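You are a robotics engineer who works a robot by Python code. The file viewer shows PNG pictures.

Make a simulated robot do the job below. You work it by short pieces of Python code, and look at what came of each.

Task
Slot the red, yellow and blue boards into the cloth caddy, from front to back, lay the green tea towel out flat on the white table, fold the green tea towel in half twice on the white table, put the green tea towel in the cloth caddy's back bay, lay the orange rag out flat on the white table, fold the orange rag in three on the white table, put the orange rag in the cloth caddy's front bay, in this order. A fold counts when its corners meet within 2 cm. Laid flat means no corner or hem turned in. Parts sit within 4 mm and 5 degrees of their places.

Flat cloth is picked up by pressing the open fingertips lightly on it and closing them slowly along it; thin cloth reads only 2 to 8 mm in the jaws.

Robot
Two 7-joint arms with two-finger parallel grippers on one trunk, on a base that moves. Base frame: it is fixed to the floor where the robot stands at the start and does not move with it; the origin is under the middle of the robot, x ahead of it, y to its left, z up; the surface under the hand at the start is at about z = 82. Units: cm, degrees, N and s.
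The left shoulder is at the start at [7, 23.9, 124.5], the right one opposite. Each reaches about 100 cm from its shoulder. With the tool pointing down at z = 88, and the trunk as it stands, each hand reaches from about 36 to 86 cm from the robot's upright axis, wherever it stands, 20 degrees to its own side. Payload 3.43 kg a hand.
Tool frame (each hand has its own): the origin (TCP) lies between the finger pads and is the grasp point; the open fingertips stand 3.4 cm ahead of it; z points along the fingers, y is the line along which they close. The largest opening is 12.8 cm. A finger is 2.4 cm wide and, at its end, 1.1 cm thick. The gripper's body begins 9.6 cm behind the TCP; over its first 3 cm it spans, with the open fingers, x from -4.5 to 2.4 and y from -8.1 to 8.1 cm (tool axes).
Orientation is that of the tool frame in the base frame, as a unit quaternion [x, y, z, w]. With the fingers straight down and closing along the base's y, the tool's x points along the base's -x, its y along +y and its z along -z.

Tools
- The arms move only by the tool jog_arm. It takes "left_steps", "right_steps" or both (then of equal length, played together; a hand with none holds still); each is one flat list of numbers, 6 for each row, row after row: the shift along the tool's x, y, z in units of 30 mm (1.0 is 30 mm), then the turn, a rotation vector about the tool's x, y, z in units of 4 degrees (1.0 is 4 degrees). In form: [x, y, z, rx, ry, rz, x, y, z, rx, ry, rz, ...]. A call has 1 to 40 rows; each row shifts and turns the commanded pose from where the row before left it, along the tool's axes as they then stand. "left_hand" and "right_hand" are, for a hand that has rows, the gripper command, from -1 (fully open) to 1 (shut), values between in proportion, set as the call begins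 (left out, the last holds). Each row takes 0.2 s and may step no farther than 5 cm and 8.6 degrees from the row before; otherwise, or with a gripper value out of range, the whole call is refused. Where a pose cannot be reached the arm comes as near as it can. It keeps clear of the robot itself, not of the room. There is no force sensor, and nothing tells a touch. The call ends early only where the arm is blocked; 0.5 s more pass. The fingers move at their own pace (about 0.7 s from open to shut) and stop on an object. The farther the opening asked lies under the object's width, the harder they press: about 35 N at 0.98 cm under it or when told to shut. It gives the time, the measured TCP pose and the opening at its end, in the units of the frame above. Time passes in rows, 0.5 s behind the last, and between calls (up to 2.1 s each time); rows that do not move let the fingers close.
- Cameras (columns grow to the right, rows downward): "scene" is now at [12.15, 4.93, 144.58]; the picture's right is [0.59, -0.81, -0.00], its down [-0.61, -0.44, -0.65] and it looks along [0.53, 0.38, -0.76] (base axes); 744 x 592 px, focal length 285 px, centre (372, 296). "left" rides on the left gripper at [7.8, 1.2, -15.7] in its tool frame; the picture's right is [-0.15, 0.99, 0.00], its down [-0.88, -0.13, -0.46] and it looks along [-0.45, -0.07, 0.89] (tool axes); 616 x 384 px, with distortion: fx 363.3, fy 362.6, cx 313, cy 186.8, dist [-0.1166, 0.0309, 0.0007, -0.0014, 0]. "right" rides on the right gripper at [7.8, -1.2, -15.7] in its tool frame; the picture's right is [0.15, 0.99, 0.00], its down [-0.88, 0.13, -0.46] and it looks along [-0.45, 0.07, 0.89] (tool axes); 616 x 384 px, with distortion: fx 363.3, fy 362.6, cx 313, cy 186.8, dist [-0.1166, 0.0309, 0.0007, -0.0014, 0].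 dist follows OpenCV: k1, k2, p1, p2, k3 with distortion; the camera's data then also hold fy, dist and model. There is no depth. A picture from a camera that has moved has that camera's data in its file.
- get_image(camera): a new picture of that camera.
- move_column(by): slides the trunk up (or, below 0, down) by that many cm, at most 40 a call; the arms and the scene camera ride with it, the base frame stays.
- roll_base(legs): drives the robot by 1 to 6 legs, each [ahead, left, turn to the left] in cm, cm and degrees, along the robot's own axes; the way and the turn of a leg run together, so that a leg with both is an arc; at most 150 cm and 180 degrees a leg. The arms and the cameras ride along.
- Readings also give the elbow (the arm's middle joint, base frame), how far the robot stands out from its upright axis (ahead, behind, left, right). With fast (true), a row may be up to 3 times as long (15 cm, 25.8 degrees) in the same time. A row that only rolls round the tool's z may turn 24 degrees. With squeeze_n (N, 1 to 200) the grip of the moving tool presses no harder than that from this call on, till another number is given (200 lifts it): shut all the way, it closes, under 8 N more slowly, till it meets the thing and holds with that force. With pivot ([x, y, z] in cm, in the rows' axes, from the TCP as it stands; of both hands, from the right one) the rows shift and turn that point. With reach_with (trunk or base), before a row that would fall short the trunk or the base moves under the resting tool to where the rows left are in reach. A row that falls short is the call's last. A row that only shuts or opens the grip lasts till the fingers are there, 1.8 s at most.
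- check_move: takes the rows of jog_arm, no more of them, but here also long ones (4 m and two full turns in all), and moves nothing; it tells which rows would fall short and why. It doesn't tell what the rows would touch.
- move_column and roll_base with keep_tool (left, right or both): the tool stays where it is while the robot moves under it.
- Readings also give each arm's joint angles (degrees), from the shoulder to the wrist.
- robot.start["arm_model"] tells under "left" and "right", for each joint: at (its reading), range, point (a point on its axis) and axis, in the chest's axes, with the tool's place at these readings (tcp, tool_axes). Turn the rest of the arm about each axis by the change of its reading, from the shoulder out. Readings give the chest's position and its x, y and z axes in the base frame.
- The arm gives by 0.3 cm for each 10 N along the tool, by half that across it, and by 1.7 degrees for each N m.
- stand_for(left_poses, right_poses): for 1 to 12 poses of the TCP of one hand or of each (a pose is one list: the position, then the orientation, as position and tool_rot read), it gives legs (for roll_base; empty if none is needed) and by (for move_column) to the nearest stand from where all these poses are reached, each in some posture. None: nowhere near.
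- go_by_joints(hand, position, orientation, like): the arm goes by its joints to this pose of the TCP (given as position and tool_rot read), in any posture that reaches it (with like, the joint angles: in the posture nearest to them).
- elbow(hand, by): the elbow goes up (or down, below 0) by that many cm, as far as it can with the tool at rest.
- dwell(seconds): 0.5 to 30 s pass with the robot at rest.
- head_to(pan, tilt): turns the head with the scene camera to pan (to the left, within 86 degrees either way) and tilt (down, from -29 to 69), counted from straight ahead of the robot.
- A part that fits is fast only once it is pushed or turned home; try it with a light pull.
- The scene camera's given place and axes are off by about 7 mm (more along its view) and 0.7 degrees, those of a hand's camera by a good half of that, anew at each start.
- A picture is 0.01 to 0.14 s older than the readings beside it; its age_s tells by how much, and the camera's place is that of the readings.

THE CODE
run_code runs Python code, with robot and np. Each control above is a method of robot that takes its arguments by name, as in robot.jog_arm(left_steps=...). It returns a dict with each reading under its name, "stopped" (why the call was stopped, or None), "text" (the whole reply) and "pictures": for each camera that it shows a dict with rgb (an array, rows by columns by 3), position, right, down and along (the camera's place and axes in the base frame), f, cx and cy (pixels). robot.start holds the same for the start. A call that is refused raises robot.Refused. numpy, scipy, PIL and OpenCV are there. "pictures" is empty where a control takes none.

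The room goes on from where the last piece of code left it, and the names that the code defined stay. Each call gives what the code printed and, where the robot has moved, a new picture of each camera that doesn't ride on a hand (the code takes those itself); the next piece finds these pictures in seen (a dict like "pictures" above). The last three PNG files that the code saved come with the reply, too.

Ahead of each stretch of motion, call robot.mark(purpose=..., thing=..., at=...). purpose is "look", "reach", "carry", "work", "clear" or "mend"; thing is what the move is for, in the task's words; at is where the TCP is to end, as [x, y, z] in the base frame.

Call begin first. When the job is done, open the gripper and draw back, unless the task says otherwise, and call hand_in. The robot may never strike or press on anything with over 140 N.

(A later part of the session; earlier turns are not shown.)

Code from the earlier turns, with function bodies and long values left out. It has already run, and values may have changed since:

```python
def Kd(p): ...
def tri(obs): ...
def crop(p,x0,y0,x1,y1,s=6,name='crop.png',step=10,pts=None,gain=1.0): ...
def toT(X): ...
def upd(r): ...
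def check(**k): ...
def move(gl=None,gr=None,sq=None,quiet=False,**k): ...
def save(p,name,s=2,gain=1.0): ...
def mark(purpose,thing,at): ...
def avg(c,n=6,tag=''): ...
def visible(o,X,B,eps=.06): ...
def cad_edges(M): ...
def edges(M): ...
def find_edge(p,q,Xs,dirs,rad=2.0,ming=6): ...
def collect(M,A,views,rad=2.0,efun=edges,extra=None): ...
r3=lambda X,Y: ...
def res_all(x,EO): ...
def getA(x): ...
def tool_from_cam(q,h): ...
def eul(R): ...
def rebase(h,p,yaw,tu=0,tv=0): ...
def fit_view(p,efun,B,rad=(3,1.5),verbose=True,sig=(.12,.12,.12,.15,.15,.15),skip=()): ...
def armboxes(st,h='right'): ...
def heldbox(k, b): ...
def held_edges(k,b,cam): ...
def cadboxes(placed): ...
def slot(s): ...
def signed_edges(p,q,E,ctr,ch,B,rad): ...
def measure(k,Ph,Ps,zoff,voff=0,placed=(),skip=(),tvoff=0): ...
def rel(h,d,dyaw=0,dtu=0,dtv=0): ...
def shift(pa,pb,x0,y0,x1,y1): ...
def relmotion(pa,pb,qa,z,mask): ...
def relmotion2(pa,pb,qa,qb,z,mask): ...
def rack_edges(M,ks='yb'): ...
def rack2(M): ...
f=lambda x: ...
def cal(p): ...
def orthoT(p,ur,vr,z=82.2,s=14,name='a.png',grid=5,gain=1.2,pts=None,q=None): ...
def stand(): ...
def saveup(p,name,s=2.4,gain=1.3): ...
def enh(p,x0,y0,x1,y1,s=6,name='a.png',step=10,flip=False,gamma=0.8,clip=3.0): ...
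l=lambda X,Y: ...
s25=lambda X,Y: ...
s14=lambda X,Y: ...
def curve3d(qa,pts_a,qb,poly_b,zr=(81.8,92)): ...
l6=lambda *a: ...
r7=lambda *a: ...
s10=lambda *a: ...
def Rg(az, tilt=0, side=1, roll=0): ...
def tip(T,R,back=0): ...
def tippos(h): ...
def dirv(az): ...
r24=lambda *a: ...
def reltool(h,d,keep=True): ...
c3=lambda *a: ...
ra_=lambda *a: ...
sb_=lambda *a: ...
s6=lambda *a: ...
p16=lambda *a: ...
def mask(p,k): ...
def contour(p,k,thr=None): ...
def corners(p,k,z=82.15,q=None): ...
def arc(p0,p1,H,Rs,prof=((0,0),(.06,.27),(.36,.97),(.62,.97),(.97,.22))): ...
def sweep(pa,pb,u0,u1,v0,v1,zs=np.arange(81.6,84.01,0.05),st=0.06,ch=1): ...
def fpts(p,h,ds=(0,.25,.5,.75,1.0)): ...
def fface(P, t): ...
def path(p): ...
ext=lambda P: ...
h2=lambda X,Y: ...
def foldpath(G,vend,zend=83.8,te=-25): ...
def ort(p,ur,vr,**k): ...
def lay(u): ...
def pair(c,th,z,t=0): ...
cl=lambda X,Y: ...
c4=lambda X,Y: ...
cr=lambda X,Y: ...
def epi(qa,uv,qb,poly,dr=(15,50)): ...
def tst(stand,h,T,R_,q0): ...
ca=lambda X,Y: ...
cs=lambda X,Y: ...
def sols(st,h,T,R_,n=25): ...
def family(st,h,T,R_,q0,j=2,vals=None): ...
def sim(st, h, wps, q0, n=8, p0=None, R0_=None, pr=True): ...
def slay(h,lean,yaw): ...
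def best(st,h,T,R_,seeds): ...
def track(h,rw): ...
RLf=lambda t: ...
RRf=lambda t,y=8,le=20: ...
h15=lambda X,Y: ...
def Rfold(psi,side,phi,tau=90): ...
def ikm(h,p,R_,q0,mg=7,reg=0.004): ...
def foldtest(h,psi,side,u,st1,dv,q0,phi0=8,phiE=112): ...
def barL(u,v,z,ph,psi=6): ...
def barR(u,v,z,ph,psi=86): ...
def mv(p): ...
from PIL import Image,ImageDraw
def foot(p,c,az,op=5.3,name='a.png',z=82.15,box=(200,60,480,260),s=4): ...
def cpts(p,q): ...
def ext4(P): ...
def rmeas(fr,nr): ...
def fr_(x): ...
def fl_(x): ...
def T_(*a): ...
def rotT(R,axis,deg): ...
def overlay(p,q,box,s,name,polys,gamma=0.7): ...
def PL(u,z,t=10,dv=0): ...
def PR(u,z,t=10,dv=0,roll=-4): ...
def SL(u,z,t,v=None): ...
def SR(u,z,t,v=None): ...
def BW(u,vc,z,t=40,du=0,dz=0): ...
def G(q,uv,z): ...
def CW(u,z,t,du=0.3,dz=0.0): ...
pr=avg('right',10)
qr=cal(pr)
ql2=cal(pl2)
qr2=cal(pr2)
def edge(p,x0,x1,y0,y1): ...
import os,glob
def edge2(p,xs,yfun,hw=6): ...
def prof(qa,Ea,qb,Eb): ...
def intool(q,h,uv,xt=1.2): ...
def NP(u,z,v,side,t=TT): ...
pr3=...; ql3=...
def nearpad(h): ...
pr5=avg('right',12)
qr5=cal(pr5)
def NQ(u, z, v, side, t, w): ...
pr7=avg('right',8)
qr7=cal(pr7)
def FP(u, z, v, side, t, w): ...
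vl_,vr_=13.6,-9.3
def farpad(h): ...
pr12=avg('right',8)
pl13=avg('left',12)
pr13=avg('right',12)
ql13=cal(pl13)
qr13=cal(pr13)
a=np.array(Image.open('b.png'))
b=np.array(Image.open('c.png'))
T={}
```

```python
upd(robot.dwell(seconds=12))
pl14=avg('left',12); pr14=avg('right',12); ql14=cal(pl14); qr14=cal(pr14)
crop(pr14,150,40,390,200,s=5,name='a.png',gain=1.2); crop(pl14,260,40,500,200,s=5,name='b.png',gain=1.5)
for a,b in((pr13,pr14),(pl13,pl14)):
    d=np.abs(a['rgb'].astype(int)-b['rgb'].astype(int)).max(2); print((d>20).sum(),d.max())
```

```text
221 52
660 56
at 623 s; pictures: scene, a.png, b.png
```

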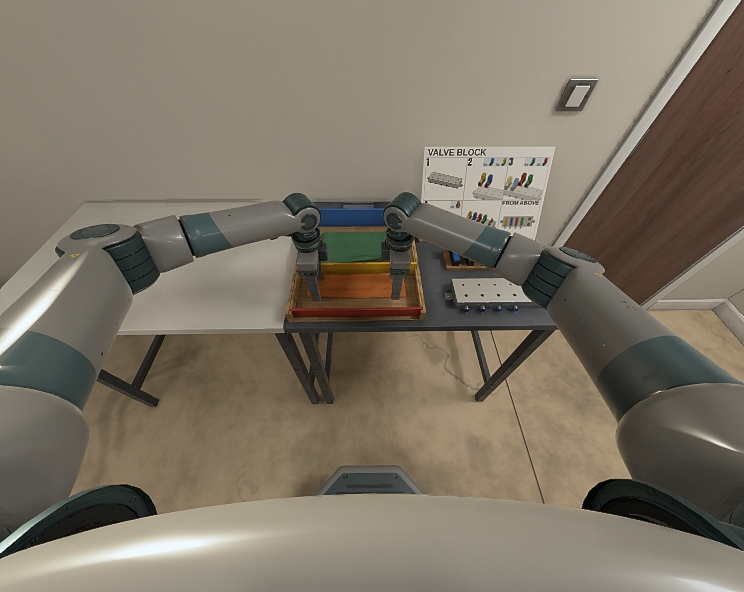

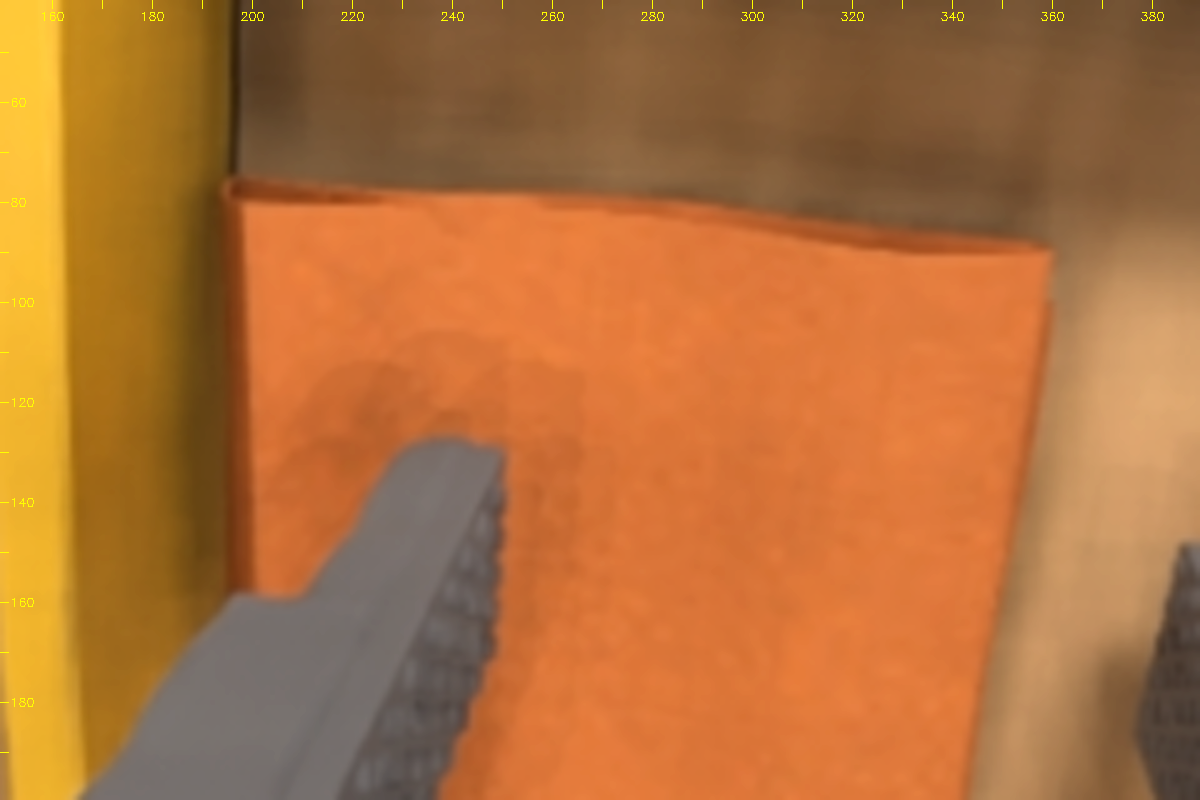

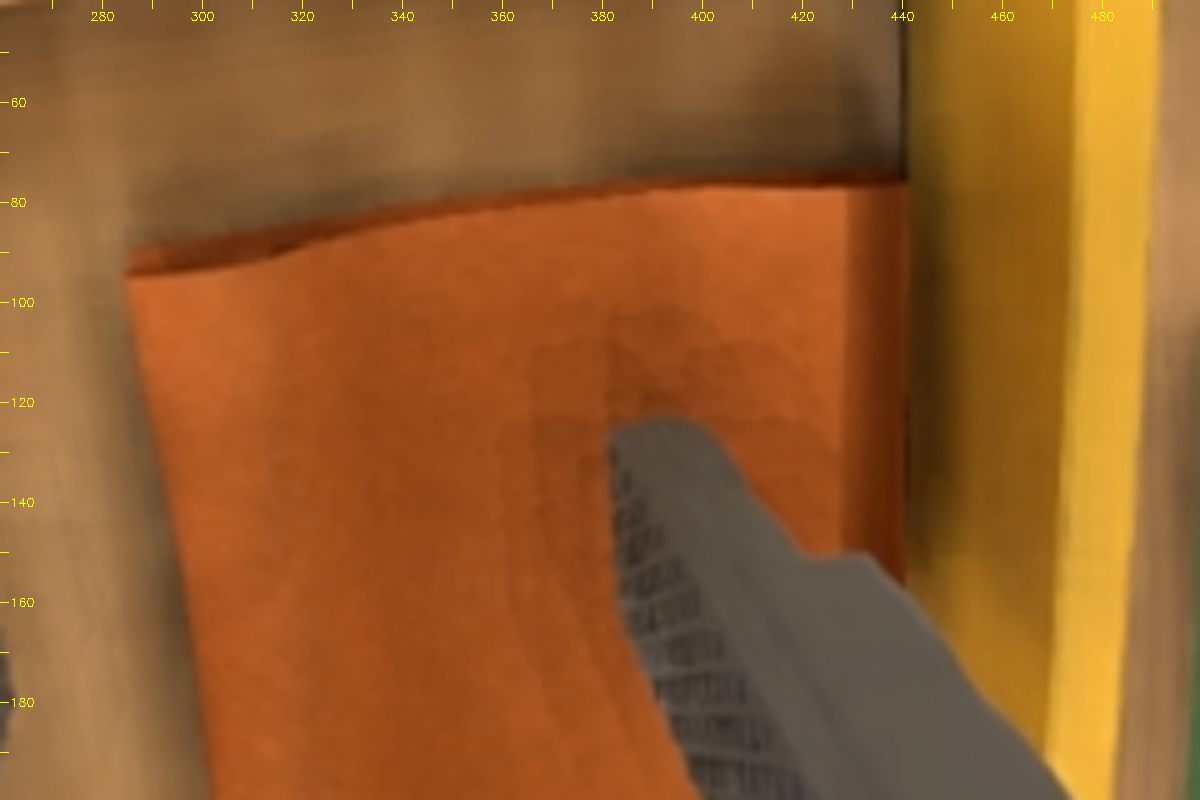

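```python
W1L=[FP(55.5,90.0,14.2,1,3,7)]; W1R=[FP(55.8,90.0,-9.8,-1,3,7)]
W2L=[tip([38,22,100],Rg(0,25))]; W2R=[tip([38,-18,100],Rg(0,25,-1))]
c=check(L=W1L+W2L,R=W1R+W2R,v=15)
if 'short' not in c['text']:
    mark('clear','orange rag',W2R[-1][0])
    move(L=W1L,R=W1R,v=12,quiet=True)
    move(L=W2L,R=W2R,gl=12.8,gr=12.8,v=16)
ps=avg('scene',8); crop(ps,270,135,590,340,s=4,name='a.png',gain=1.25)
plf=avg('left',6); prf=avg('right',6); save(plf,'l.png',2,1.2); save(prf,'r.png',2,1.1)
```

```text
11 rows: every row is in reach
left T [ 36.81  22.12 102.99] yaw,tu,tv [-90.17  -0.28 -24.98] grip 12.81 q [77.1, 54.3, -88.4, 140.0, 53.2, -88.1, -3.6] elb [ 20.82  55.41 124.96]
right T [ 36.56 -17.93 102.89] yaw,tu,tv [ 89.87   0.32 -24.95] grip 12.81 q [64.1, 41.2, -72.9, 138.3, 50.6, -103.0, -4.0] elb [ 24.03 -51.29 117.09]
t 626.4 base T [-13.74  -0.69] -0.5 chest [-13.19  -0.89 131.12] stopped None
at 626 s; pictures: scene, a.png, l.png, r.png
```

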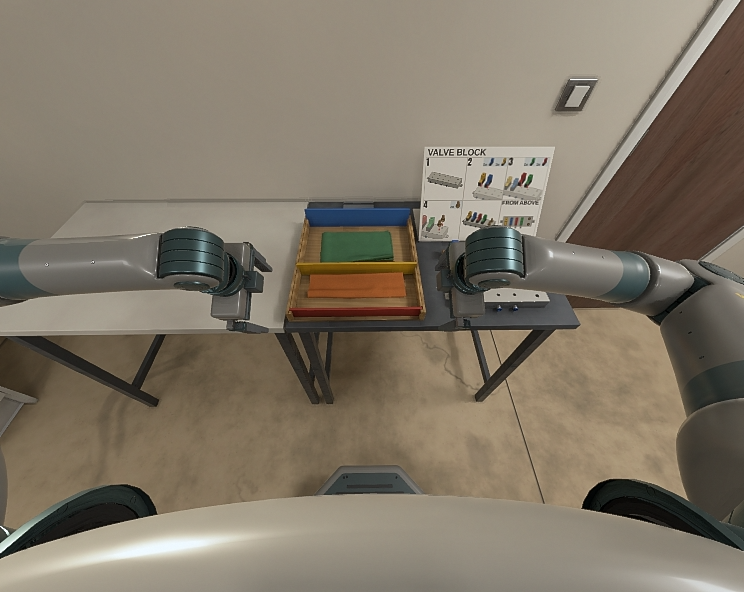

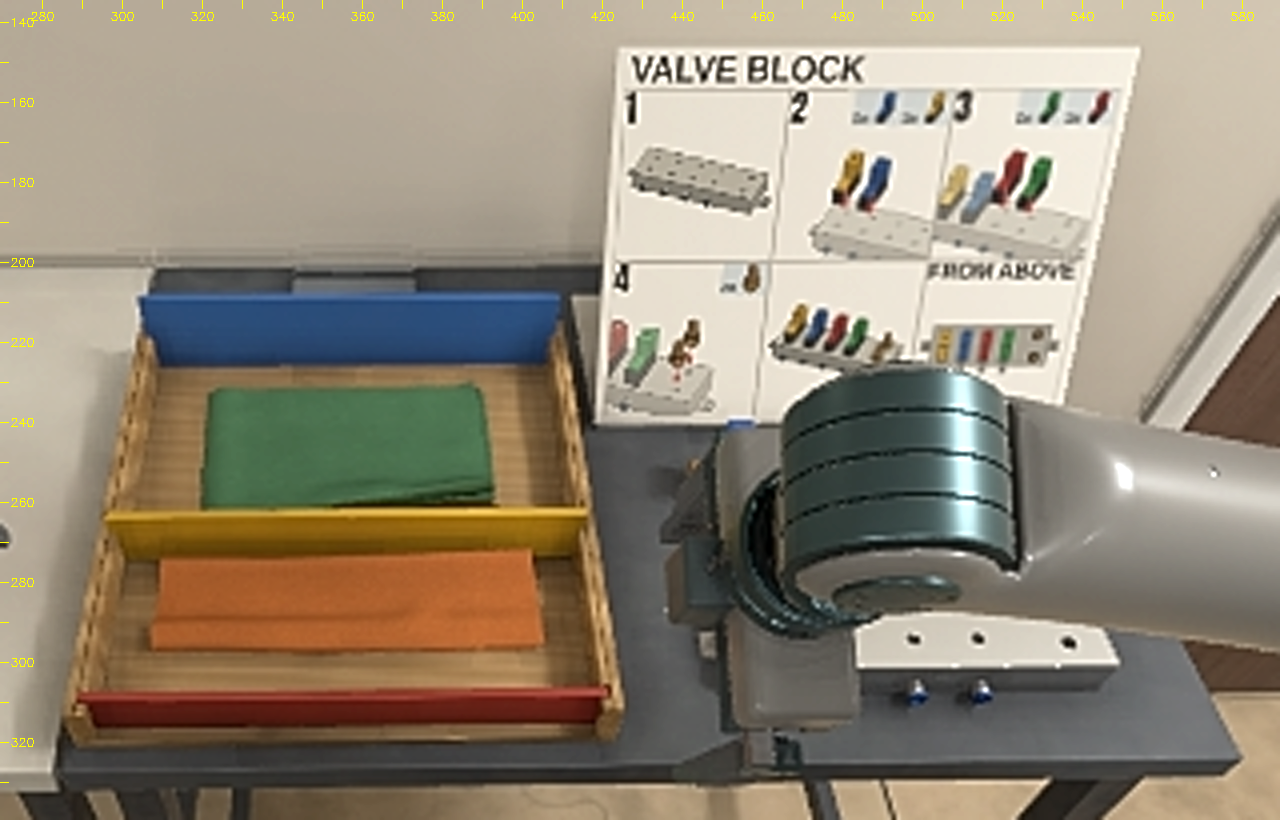

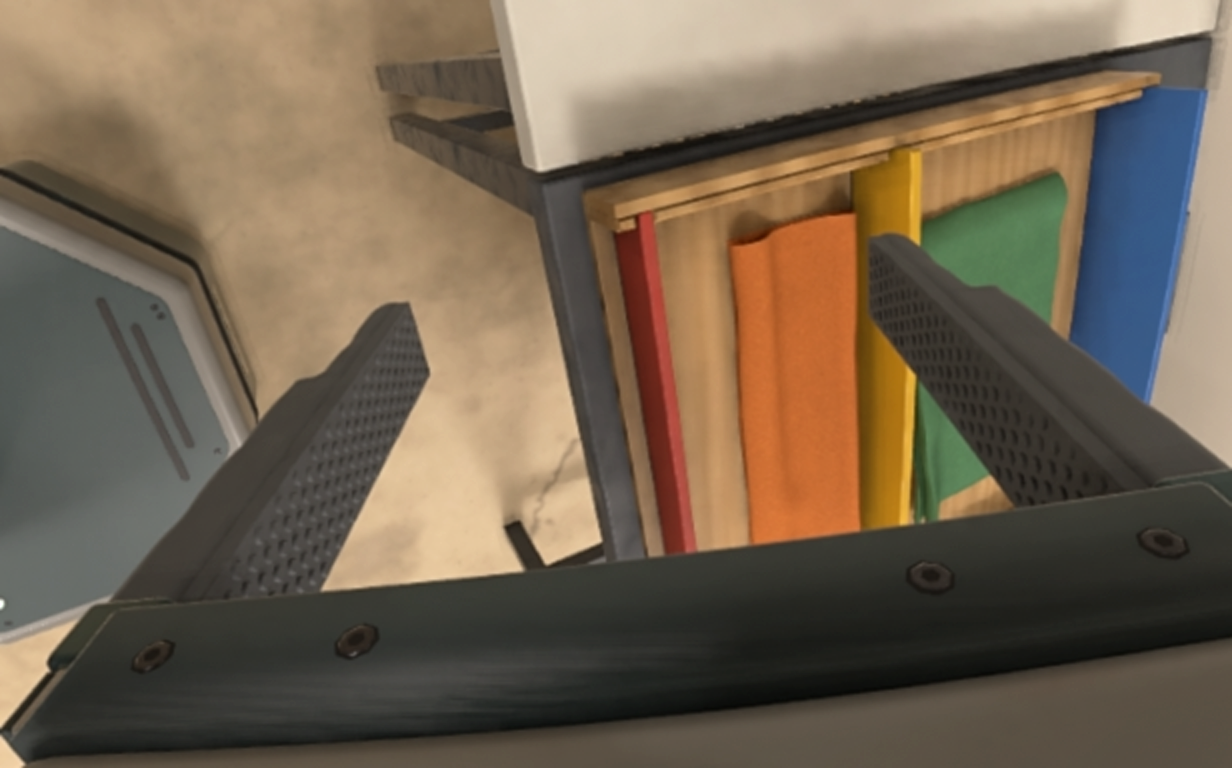

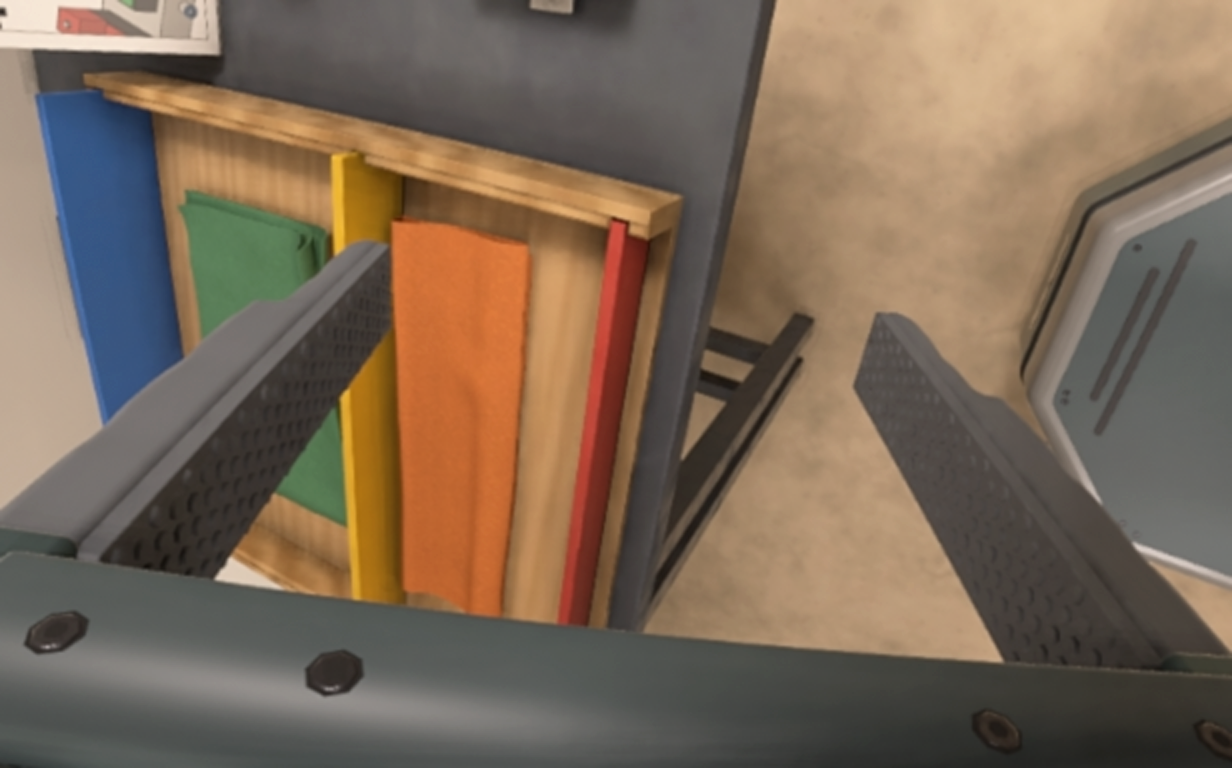

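```python
qrf=cal(prf); qlf=cal(plf); qsf=cal(ps)
for nm,obs in [('yellow R',[(qrf,(172.3,80)),(qr2,(213,67.5))]),('yellow L',[(qlf,(455,77.5)),(ql2,(416,66.5))]),('red R',[(qrf,(305.5,111)),(qr2,(487,104.5))]),('red L',[(qlf,(326.5,106.5)),(ql2,(152,100))])]:
    P,r=tri(obs); print(nm,toT(P).round(2),r)
enh(prf,185,95,280,140,s=12,name='a.png',gamma=0.9); enh(plf,355,92,445,140,s=12,name='b.png',gamma=0.9)
for nm,obs in [('rag near R',[(qrf,(264,122)),(qr14,(360,90))]),('rag near L',[(qlf,(365,123)),(ql14,(285,94.5))])]:
    P,r=tri(obs); print(nm,toT(P).round(2),r)
```

```text
yellow R [ 60.53 -15.98  87.3 ] [0.01, 0.01]
yellow L [60.52 20.58 87.7 ] [0.11, 0.11]
red R [ 45.16 -15.99  86.03] [0.0, 0.0]
red L [45.4  20.65 86.29] [0.08, 0.08]
rag near R [ 51.34 -12.56  82.97] [0.02, 0.02]
rag near L [51.28 16.8  83.39] [0.11, 0.11]
at 626 s; pictures: a.png, b.png
```

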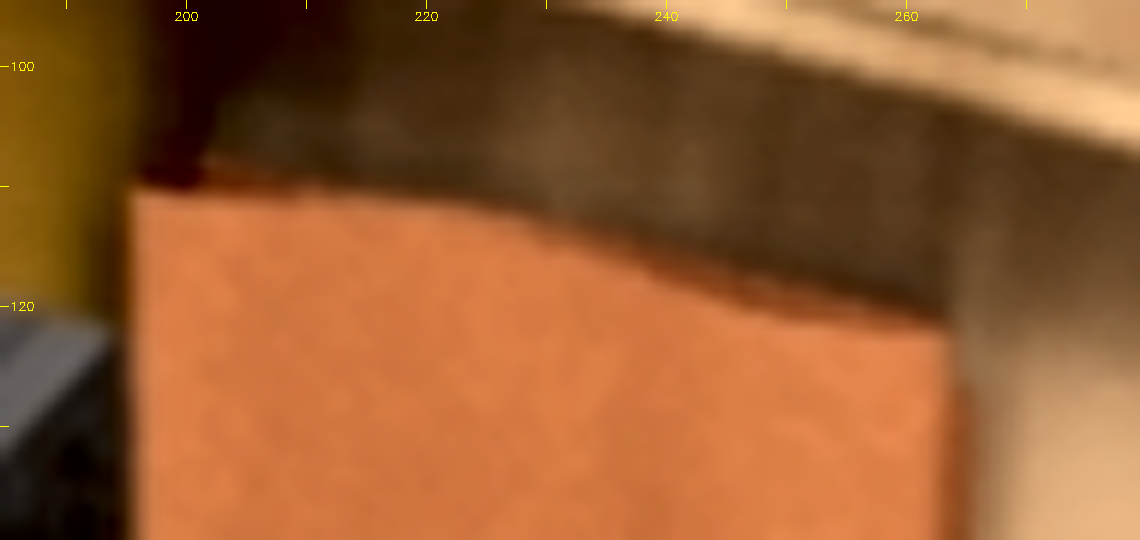

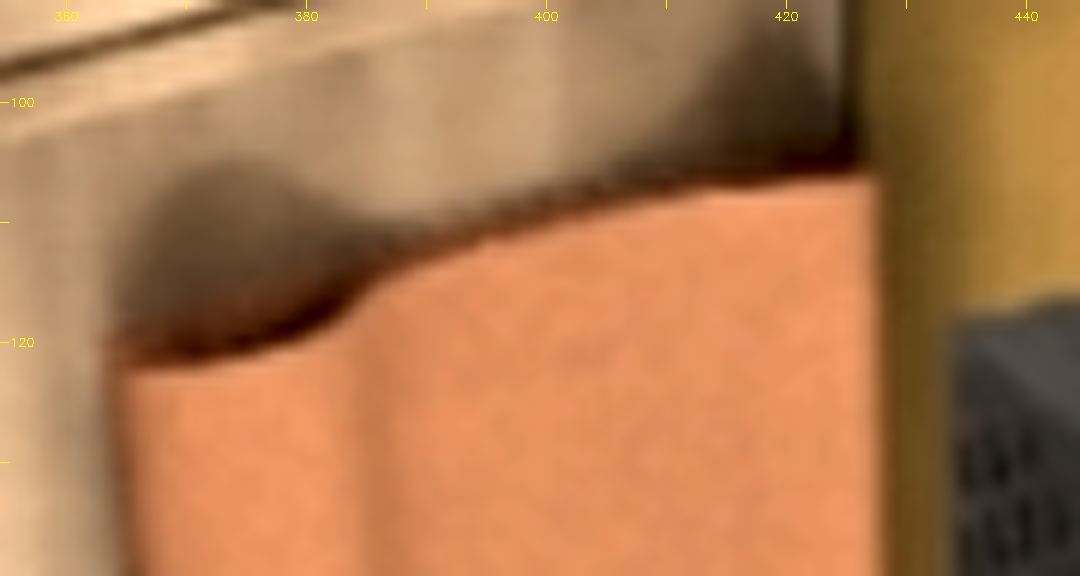

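Request:
hand_in()

```text
Handed in.
```

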